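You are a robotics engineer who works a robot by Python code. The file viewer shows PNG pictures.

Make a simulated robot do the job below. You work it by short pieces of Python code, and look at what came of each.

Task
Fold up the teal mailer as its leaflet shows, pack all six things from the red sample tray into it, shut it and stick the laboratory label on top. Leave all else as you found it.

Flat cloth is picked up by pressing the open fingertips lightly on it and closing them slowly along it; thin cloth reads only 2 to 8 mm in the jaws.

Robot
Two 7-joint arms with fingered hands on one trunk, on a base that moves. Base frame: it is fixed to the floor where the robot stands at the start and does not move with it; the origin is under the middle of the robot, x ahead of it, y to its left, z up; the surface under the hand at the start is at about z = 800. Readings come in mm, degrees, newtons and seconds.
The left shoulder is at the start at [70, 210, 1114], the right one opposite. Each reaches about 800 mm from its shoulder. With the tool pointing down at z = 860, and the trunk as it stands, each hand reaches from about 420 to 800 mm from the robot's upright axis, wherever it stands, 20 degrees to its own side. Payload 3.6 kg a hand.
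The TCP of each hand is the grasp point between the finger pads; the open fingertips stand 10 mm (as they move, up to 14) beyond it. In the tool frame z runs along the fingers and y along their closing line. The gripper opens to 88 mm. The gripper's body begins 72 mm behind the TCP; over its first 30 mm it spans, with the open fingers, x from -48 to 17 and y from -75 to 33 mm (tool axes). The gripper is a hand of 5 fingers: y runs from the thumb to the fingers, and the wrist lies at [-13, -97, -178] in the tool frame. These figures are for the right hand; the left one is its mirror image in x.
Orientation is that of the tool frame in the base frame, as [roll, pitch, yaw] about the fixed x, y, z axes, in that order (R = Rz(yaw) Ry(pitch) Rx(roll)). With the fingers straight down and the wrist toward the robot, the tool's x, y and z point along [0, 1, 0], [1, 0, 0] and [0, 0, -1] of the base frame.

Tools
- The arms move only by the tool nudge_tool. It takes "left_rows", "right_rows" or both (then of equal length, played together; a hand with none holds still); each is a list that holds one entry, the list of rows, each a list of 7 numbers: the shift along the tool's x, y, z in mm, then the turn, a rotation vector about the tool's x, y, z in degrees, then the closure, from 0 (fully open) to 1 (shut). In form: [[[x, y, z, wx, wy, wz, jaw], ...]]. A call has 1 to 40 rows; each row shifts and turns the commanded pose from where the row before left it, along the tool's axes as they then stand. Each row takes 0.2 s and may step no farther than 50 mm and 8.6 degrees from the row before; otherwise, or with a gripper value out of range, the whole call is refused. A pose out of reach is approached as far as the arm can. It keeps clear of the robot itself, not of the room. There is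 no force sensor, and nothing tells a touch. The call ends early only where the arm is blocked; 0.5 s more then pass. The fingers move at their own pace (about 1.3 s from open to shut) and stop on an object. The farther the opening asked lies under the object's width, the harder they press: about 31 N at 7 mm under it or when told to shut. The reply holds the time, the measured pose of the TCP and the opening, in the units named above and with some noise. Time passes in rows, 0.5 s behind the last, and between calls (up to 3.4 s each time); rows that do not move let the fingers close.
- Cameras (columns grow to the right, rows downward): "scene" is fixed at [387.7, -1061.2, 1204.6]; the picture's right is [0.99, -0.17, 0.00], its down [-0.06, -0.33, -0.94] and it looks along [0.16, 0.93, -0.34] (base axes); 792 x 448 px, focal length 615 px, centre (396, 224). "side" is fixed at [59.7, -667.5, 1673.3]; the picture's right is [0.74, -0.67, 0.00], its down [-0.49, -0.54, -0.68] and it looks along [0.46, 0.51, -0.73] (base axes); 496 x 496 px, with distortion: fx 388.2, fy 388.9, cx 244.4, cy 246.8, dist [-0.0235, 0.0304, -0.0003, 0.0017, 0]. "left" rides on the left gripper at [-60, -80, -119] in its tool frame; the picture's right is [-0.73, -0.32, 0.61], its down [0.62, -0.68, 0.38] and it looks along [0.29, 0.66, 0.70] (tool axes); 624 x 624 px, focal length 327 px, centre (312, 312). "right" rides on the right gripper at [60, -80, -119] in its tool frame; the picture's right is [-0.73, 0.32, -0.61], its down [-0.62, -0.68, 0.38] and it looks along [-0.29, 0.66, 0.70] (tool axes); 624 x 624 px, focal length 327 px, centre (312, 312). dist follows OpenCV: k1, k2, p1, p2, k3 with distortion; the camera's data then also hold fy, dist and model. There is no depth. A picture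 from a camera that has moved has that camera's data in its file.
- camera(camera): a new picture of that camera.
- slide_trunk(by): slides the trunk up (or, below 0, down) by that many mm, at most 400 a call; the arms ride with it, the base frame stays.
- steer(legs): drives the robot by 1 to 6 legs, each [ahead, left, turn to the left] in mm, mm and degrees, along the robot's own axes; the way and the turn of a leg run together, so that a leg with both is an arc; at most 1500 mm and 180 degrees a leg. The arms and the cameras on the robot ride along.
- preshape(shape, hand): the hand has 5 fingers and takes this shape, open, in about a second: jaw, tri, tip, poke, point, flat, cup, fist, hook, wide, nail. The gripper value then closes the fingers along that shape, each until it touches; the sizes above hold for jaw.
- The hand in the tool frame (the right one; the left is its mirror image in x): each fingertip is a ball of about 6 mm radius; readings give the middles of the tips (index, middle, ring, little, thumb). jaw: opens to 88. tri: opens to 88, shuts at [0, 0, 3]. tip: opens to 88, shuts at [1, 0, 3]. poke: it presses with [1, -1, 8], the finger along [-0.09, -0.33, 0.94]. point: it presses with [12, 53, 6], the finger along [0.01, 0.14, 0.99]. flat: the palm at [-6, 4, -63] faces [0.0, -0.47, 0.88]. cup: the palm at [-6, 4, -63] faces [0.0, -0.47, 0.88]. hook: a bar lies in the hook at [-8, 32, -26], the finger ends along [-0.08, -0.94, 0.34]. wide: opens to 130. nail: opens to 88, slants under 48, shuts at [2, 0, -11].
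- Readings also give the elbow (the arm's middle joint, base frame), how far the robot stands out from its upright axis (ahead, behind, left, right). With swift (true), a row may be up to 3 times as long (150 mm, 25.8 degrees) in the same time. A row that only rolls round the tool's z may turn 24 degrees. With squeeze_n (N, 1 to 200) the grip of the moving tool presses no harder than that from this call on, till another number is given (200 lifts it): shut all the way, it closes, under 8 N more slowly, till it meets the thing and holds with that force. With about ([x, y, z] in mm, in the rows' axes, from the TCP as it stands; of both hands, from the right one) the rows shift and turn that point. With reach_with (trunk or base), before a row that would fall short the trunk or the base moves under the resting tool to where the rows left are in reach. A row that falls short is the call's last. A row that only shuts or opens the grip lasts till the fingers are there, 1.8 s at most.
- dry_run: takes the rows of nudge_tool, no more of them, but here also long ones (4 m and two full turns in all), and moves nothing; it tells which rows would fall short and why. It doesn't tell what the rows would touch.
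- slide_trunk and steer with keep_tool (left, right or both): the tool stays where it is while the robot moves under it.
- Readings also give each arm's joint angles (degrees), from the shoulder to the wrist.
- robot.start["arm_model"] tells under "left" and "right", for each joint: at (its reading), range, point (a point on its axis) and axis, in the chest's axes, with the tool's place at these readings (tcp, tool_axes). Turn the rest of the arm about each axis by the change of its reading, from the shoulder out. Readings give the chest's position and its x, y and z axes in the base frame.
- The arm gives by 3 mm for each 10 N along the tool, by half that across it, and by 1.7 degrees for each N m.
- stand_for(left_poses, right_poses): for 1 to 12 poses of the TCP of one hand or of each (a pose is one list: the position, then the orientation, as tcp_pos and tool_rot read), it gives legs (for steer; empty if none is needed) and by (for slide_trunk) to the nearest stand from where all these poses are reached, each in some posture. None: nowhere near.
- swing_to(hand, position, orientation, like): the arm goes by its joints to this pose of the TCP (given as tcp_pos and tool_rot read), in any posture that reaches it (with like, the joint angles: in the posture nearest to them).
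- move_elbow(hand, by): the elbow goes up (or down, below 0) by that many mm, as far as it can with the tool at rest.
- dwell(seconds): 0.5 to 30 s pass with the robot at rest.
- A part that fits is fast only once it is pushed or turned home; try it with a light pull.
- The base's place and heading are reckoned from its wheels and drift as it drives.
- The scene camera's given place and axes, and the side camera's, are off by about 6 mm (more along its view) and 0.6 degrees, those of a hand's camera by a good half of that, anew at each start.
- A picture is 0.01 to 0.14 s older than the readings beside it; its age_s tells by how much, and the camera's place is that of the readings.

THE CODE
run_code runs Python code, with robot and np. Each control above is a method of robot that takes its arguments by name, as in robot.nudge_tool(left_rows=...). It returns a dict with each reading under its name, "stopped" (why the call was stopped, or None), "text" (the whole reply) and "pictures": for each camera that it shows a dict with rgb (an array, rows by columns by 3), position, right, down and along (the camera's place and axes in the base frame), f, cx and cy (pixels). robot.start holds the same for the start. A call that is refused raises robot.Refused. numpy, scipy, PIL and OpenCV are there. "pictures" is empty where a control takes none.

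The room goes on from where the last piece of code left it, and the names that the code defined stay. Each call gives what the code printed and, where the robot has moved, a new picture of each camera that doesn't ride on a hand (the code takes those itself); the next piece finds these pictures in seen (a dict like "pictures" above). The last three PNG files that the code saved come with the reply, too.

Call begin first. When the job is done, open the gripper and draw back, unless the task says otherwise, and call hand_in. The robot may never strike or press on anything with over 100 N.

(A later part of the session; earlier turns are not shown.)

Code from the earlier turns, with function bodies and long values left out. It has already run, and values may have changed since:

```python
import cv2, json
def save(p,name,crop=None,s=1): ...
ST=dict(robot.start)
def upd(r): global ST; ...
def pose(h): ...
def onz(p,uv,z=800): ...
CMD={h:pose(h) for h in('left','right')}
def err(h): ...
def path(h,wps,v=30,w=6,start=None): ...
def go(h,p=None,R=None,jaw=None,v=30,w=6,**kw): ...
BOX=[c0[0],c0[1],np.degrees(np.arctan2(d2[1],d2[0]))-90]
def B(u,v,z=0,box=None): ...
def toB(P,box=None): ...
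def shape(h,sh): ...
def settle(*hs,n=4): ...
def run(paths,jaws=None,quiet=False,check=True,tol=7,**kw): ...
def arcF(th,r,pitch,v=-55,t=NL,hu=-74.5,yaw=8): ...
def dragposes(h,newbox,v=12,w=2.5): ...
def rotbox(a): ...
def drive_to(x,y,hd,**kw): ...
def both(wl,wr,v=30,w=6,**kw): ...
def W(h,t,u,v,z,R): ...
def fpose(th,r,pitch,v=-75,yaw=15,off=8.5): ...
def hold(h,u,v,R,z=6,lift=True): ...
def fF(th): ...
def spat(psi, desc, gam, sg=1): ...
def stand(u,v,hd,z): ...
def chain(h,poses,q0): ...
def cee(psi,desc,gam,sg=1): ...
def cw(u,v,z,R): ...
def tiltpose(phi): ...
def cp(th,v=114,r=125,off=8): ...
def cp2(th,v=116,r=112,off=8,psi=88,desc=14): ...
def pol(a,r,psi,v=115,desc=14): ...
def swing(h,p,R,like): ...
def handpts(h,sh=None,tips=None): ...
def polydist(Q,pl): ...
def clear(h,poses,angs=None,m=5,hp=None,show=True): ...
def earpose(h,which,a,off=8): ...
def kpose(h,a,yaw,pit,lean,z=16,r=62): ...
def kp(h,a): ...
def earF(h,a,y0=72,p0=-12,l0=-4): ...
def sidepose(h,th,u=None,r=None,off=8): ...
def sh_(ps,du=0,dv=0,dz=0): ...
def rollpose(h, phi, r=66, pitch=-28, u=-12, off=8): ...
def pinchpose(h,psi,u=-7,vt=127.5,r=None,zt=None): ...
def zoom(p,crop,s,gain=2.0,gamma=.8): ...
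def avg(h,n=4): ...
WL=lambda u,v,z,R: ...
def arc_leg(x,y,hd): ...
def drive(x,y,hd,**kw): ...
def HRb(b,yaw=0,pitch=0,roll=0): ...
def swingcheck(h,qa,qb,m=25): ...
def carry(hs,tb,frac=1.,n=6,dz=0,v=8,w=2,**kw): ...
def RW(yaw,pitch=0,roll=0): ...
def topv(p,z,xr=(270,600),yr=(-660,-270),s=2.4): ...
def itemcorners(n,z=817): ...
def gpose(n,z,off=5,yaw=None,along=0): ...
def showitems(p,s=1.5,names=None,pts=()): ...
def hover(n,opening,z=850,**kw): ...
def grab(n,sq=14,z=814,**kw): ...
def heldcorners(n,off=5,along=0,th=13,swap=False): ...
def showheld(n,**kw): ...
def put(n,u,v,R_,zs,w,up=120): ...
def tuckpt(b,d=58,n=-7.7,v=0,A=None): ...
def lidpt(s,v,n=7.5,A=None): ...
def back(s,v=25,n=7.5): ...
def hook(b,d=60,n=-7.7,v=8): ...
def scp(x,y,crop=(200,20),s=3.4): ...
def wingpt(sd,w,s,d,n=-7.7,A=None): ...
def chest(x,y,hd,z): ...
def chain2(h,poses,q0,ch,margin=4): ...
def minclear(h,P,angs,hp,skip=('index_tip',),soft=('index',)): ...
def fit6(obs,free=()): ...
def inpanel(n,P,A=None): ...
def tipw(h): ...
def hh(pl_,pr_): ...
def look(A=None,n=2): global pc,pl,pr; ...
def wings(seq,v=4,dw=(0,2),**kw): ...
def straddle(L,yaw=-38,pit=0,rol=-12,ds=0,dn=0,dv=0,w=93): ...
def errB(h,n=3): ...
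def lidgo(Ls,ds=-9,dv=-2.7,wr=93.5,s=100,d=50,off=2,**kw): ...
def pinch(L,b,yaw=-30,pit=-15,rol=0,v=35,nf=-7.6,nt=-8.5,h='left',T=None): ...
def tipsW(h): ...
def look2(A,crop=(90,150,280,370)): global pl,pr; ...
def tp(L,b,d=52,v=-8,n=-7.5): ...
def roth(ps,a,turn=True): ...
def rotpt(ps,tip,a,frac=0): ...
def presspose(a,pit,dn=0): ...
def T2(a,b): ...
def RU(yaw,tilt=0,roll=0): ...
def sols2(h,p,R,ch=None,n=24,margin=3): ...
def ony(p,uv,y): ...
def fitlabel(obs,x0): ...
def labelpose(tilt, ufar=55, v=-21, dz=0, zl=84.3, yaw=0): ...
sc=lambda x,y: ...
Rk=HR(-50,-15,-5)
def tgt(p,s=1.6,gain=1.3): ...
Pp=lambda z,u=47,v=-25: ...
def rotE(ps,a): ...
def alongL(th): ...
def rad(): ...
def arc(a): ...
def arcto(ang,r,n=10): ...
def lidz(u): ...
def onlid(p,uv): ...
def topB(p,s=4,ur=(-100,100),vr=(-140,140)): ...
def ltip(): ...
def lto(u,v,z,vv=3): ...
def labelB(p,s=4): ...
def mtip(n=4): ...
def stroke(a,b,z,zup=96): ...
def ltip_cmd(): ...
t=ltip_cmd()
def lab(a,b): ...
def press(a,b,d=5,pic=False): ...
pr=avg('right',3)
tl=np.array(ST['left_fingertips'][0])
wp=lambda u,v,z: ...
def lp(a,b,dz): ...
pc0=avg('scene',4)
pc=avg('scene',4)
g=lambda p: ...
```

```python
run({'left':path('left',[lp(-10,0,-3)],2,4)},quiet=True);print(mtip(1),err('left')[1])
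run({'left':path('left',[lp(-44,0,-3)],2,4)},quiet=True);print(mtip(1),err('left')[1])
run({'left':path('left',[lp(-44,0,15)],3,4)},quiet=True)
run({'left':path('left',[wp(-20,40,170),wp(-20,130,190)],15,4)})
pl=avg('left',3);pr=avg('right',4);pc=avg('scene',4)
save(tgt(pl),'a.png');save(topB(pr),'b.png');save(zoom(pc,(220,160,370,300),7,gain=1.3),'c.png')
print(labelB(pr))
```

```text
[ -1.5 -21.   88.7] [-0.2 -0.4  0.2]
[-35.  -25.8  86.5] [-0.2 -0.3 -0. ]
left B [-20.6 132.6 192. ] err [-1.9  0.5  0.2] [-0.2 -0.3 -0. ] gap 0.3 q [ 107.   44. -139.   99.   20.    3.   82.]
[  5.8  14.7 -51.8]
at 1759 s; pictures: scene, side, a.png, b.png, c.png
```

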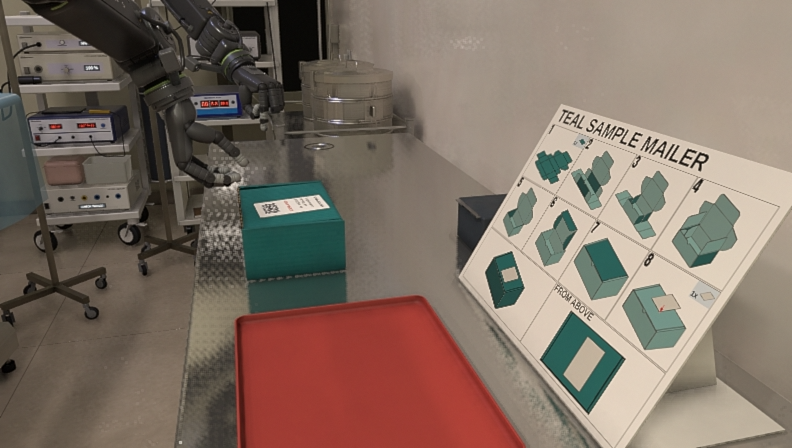

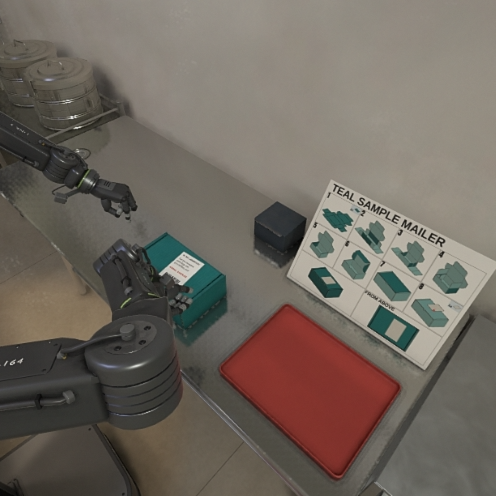

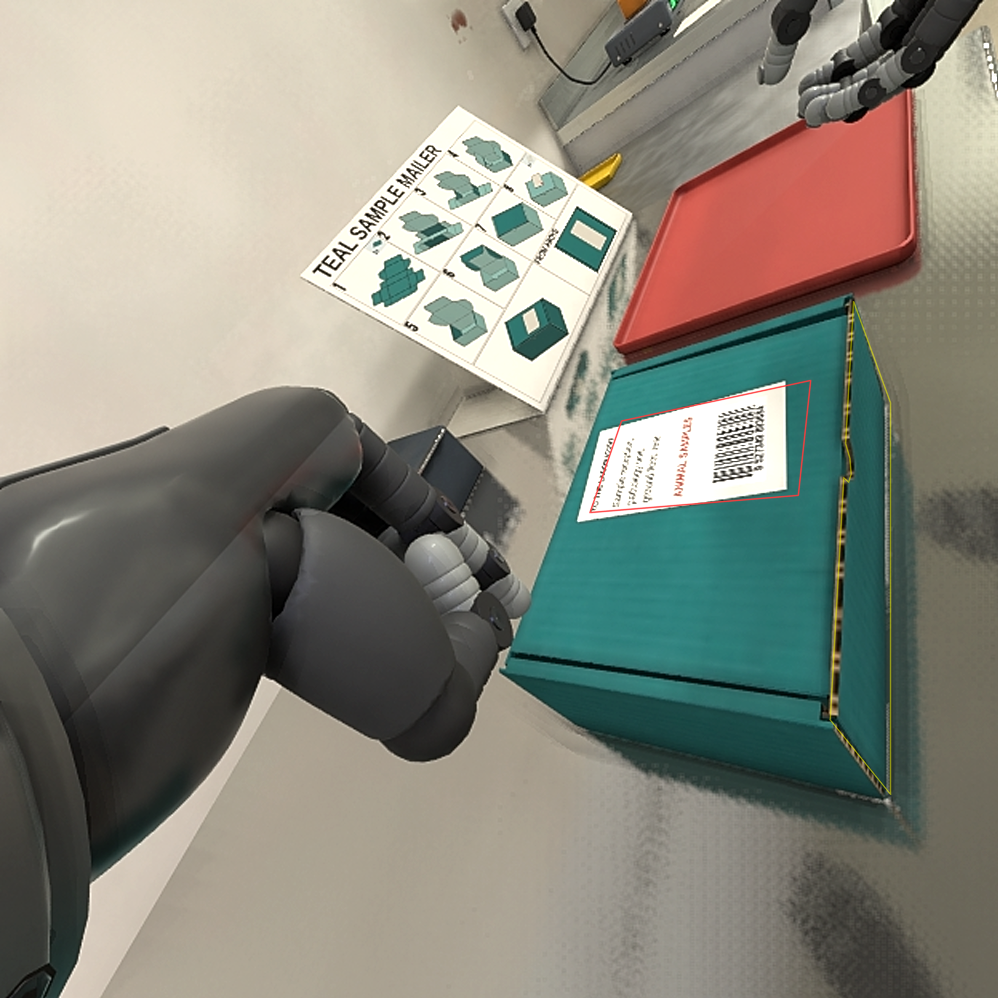

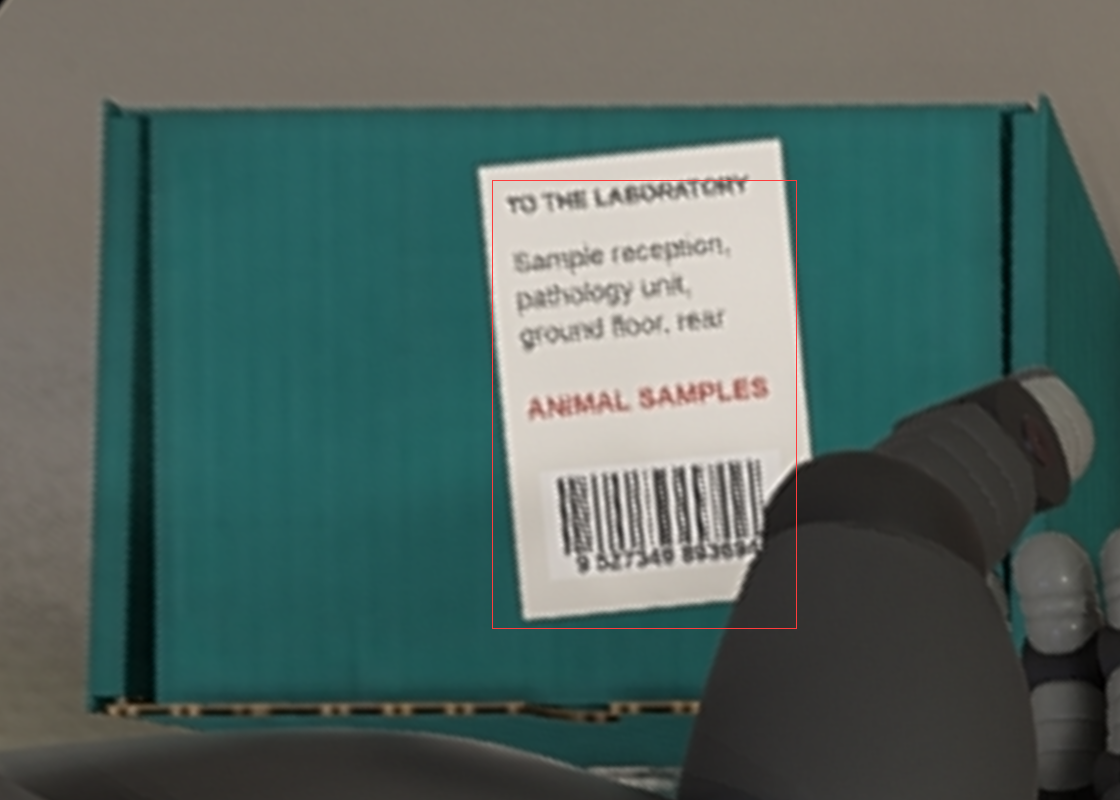

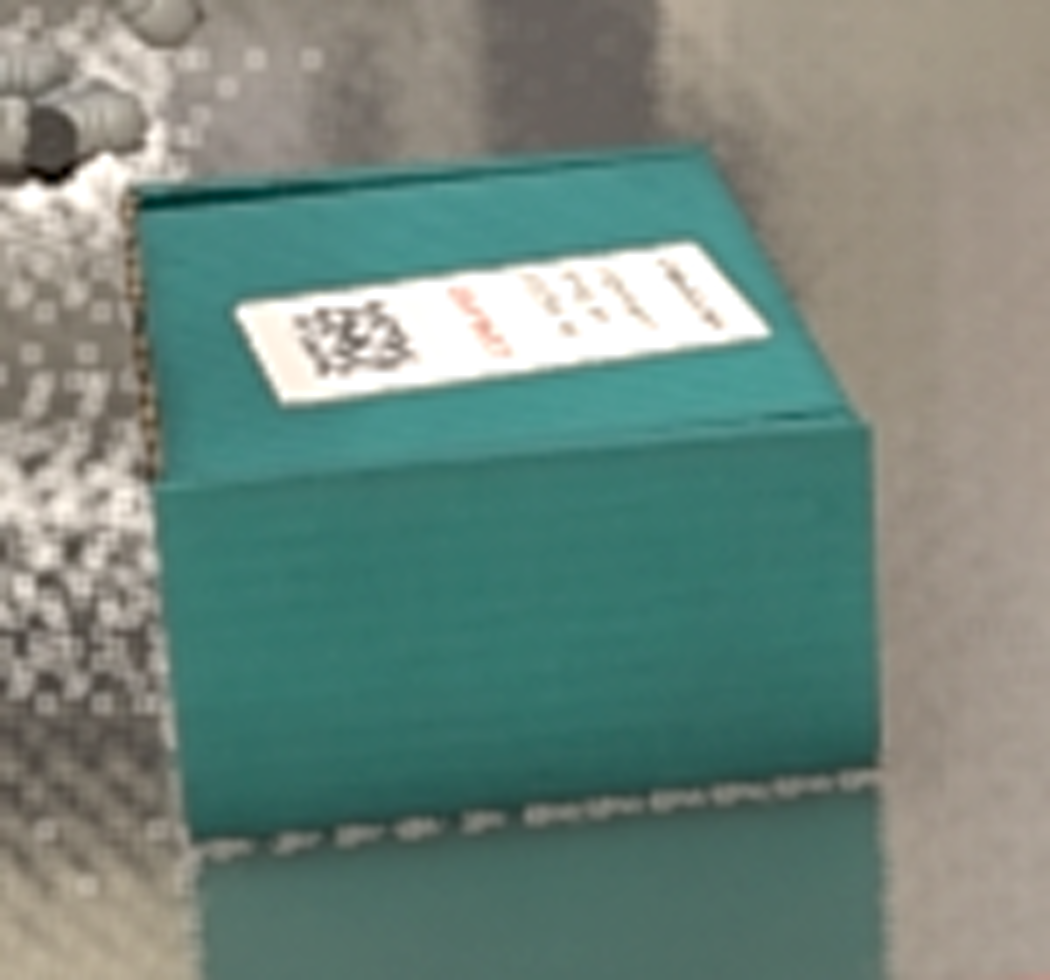

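```python
r=upd(robot.slide_trunk(by=100));print(r['stopped'])
settle('left','right',n=1)
shape('left','jaw')
go('right',CMD['right'][0]+np.array([0,-5,5]),jaw=0.,v=2)
r=upd(robot.steer(legs=[[-80,0,0]]));print(r['stopped'])
upd(robot.dwell(seconds=10))
print(pose('left')[0],pose('right')[0],ST['left_finger_gap'],ST['right_finger_gap'])
pc=avg('scene',3);ps_=avg('side',3);pr=avg('right',3)
st=robot.start['pictures']
save(np.vstack([st['scene']['rgb'],pc['rgb']]),'a.png',s=1.3)
save(np.hstack([st['side']['rgb'],ps_['rgb']]),'b.png',s=1.5)
save(pr,'c.png',s=1.5)
```

```text
None
right B [ -74.3 -167.7  292.8] err [-0.6 -0.5  0.5] [ 0. -0. -0.] gap 82.7 q [  95.   40. -115.  115.   57.  -69. -105.]
None
[ 255.8   83.9 1091.2] [ 227.9 -220.4 1094.1] 87.7 82.6
at 1775 s; pictures: scene, side, a.png, b.png, c.png
```

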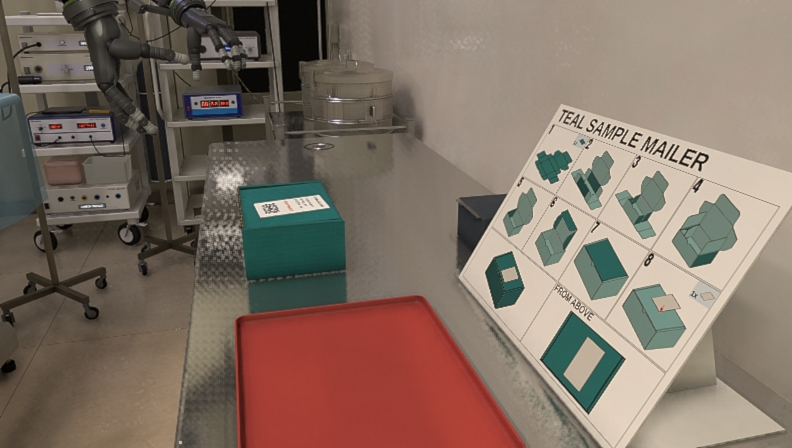

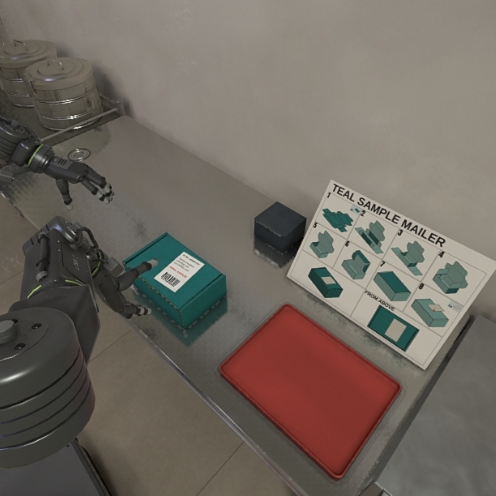

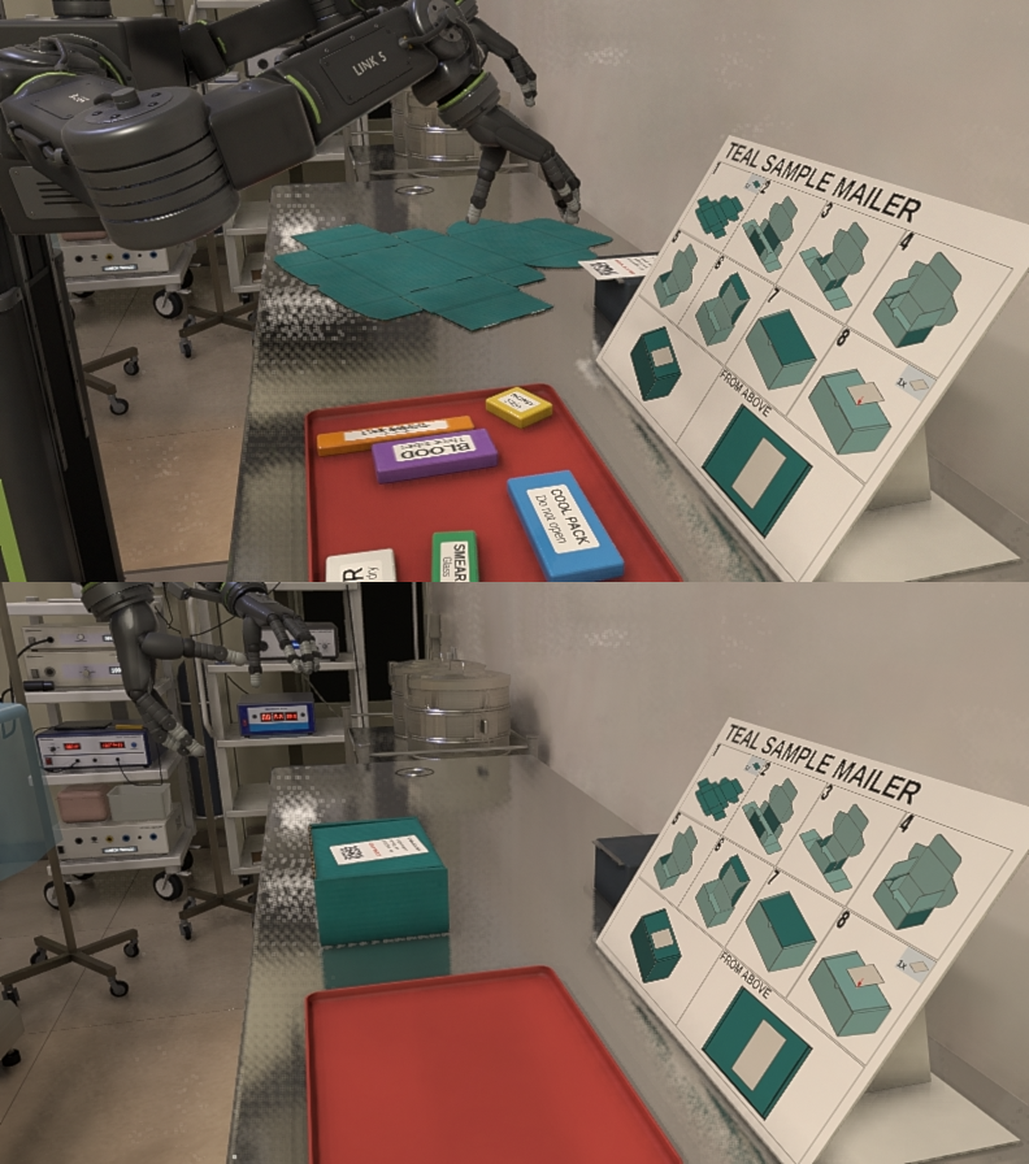

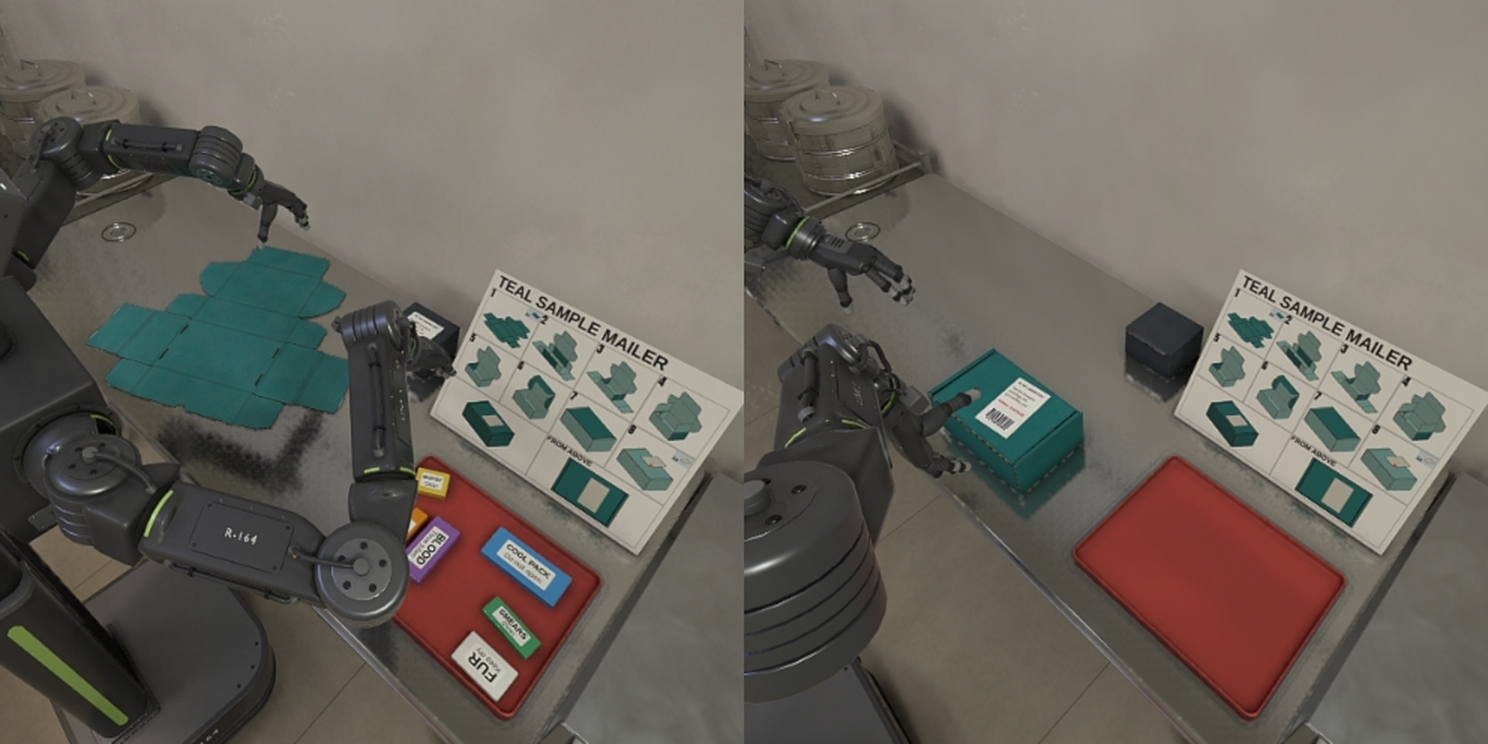

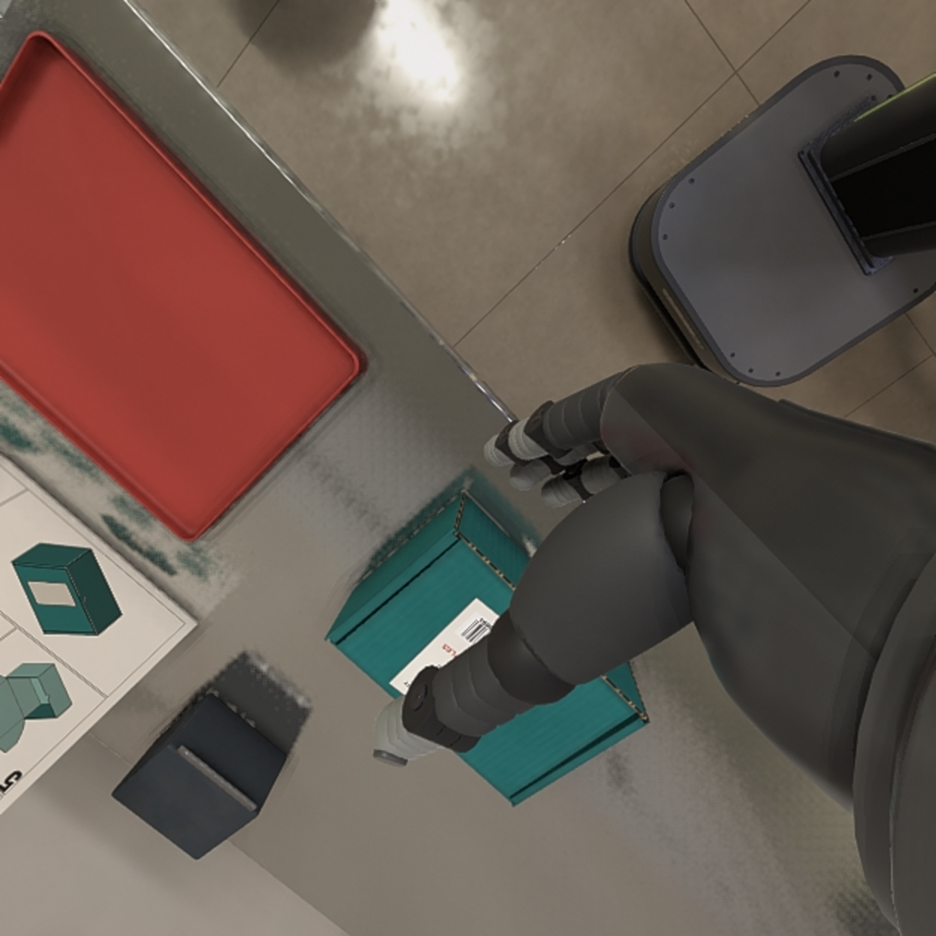

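```python
print(onz(st['side'],np.array([222,346])/1.5,802), BOX)
```

```text
[422.6 194.3 802. ] [np.float64(366.5775683504858), np.float64(-46.60009605023123), np.float64(4.859378959870496)]
at 1775 s; pictures: none, as the robot has not moved
```

Request:
hand_in()

```text
Handed in.
```

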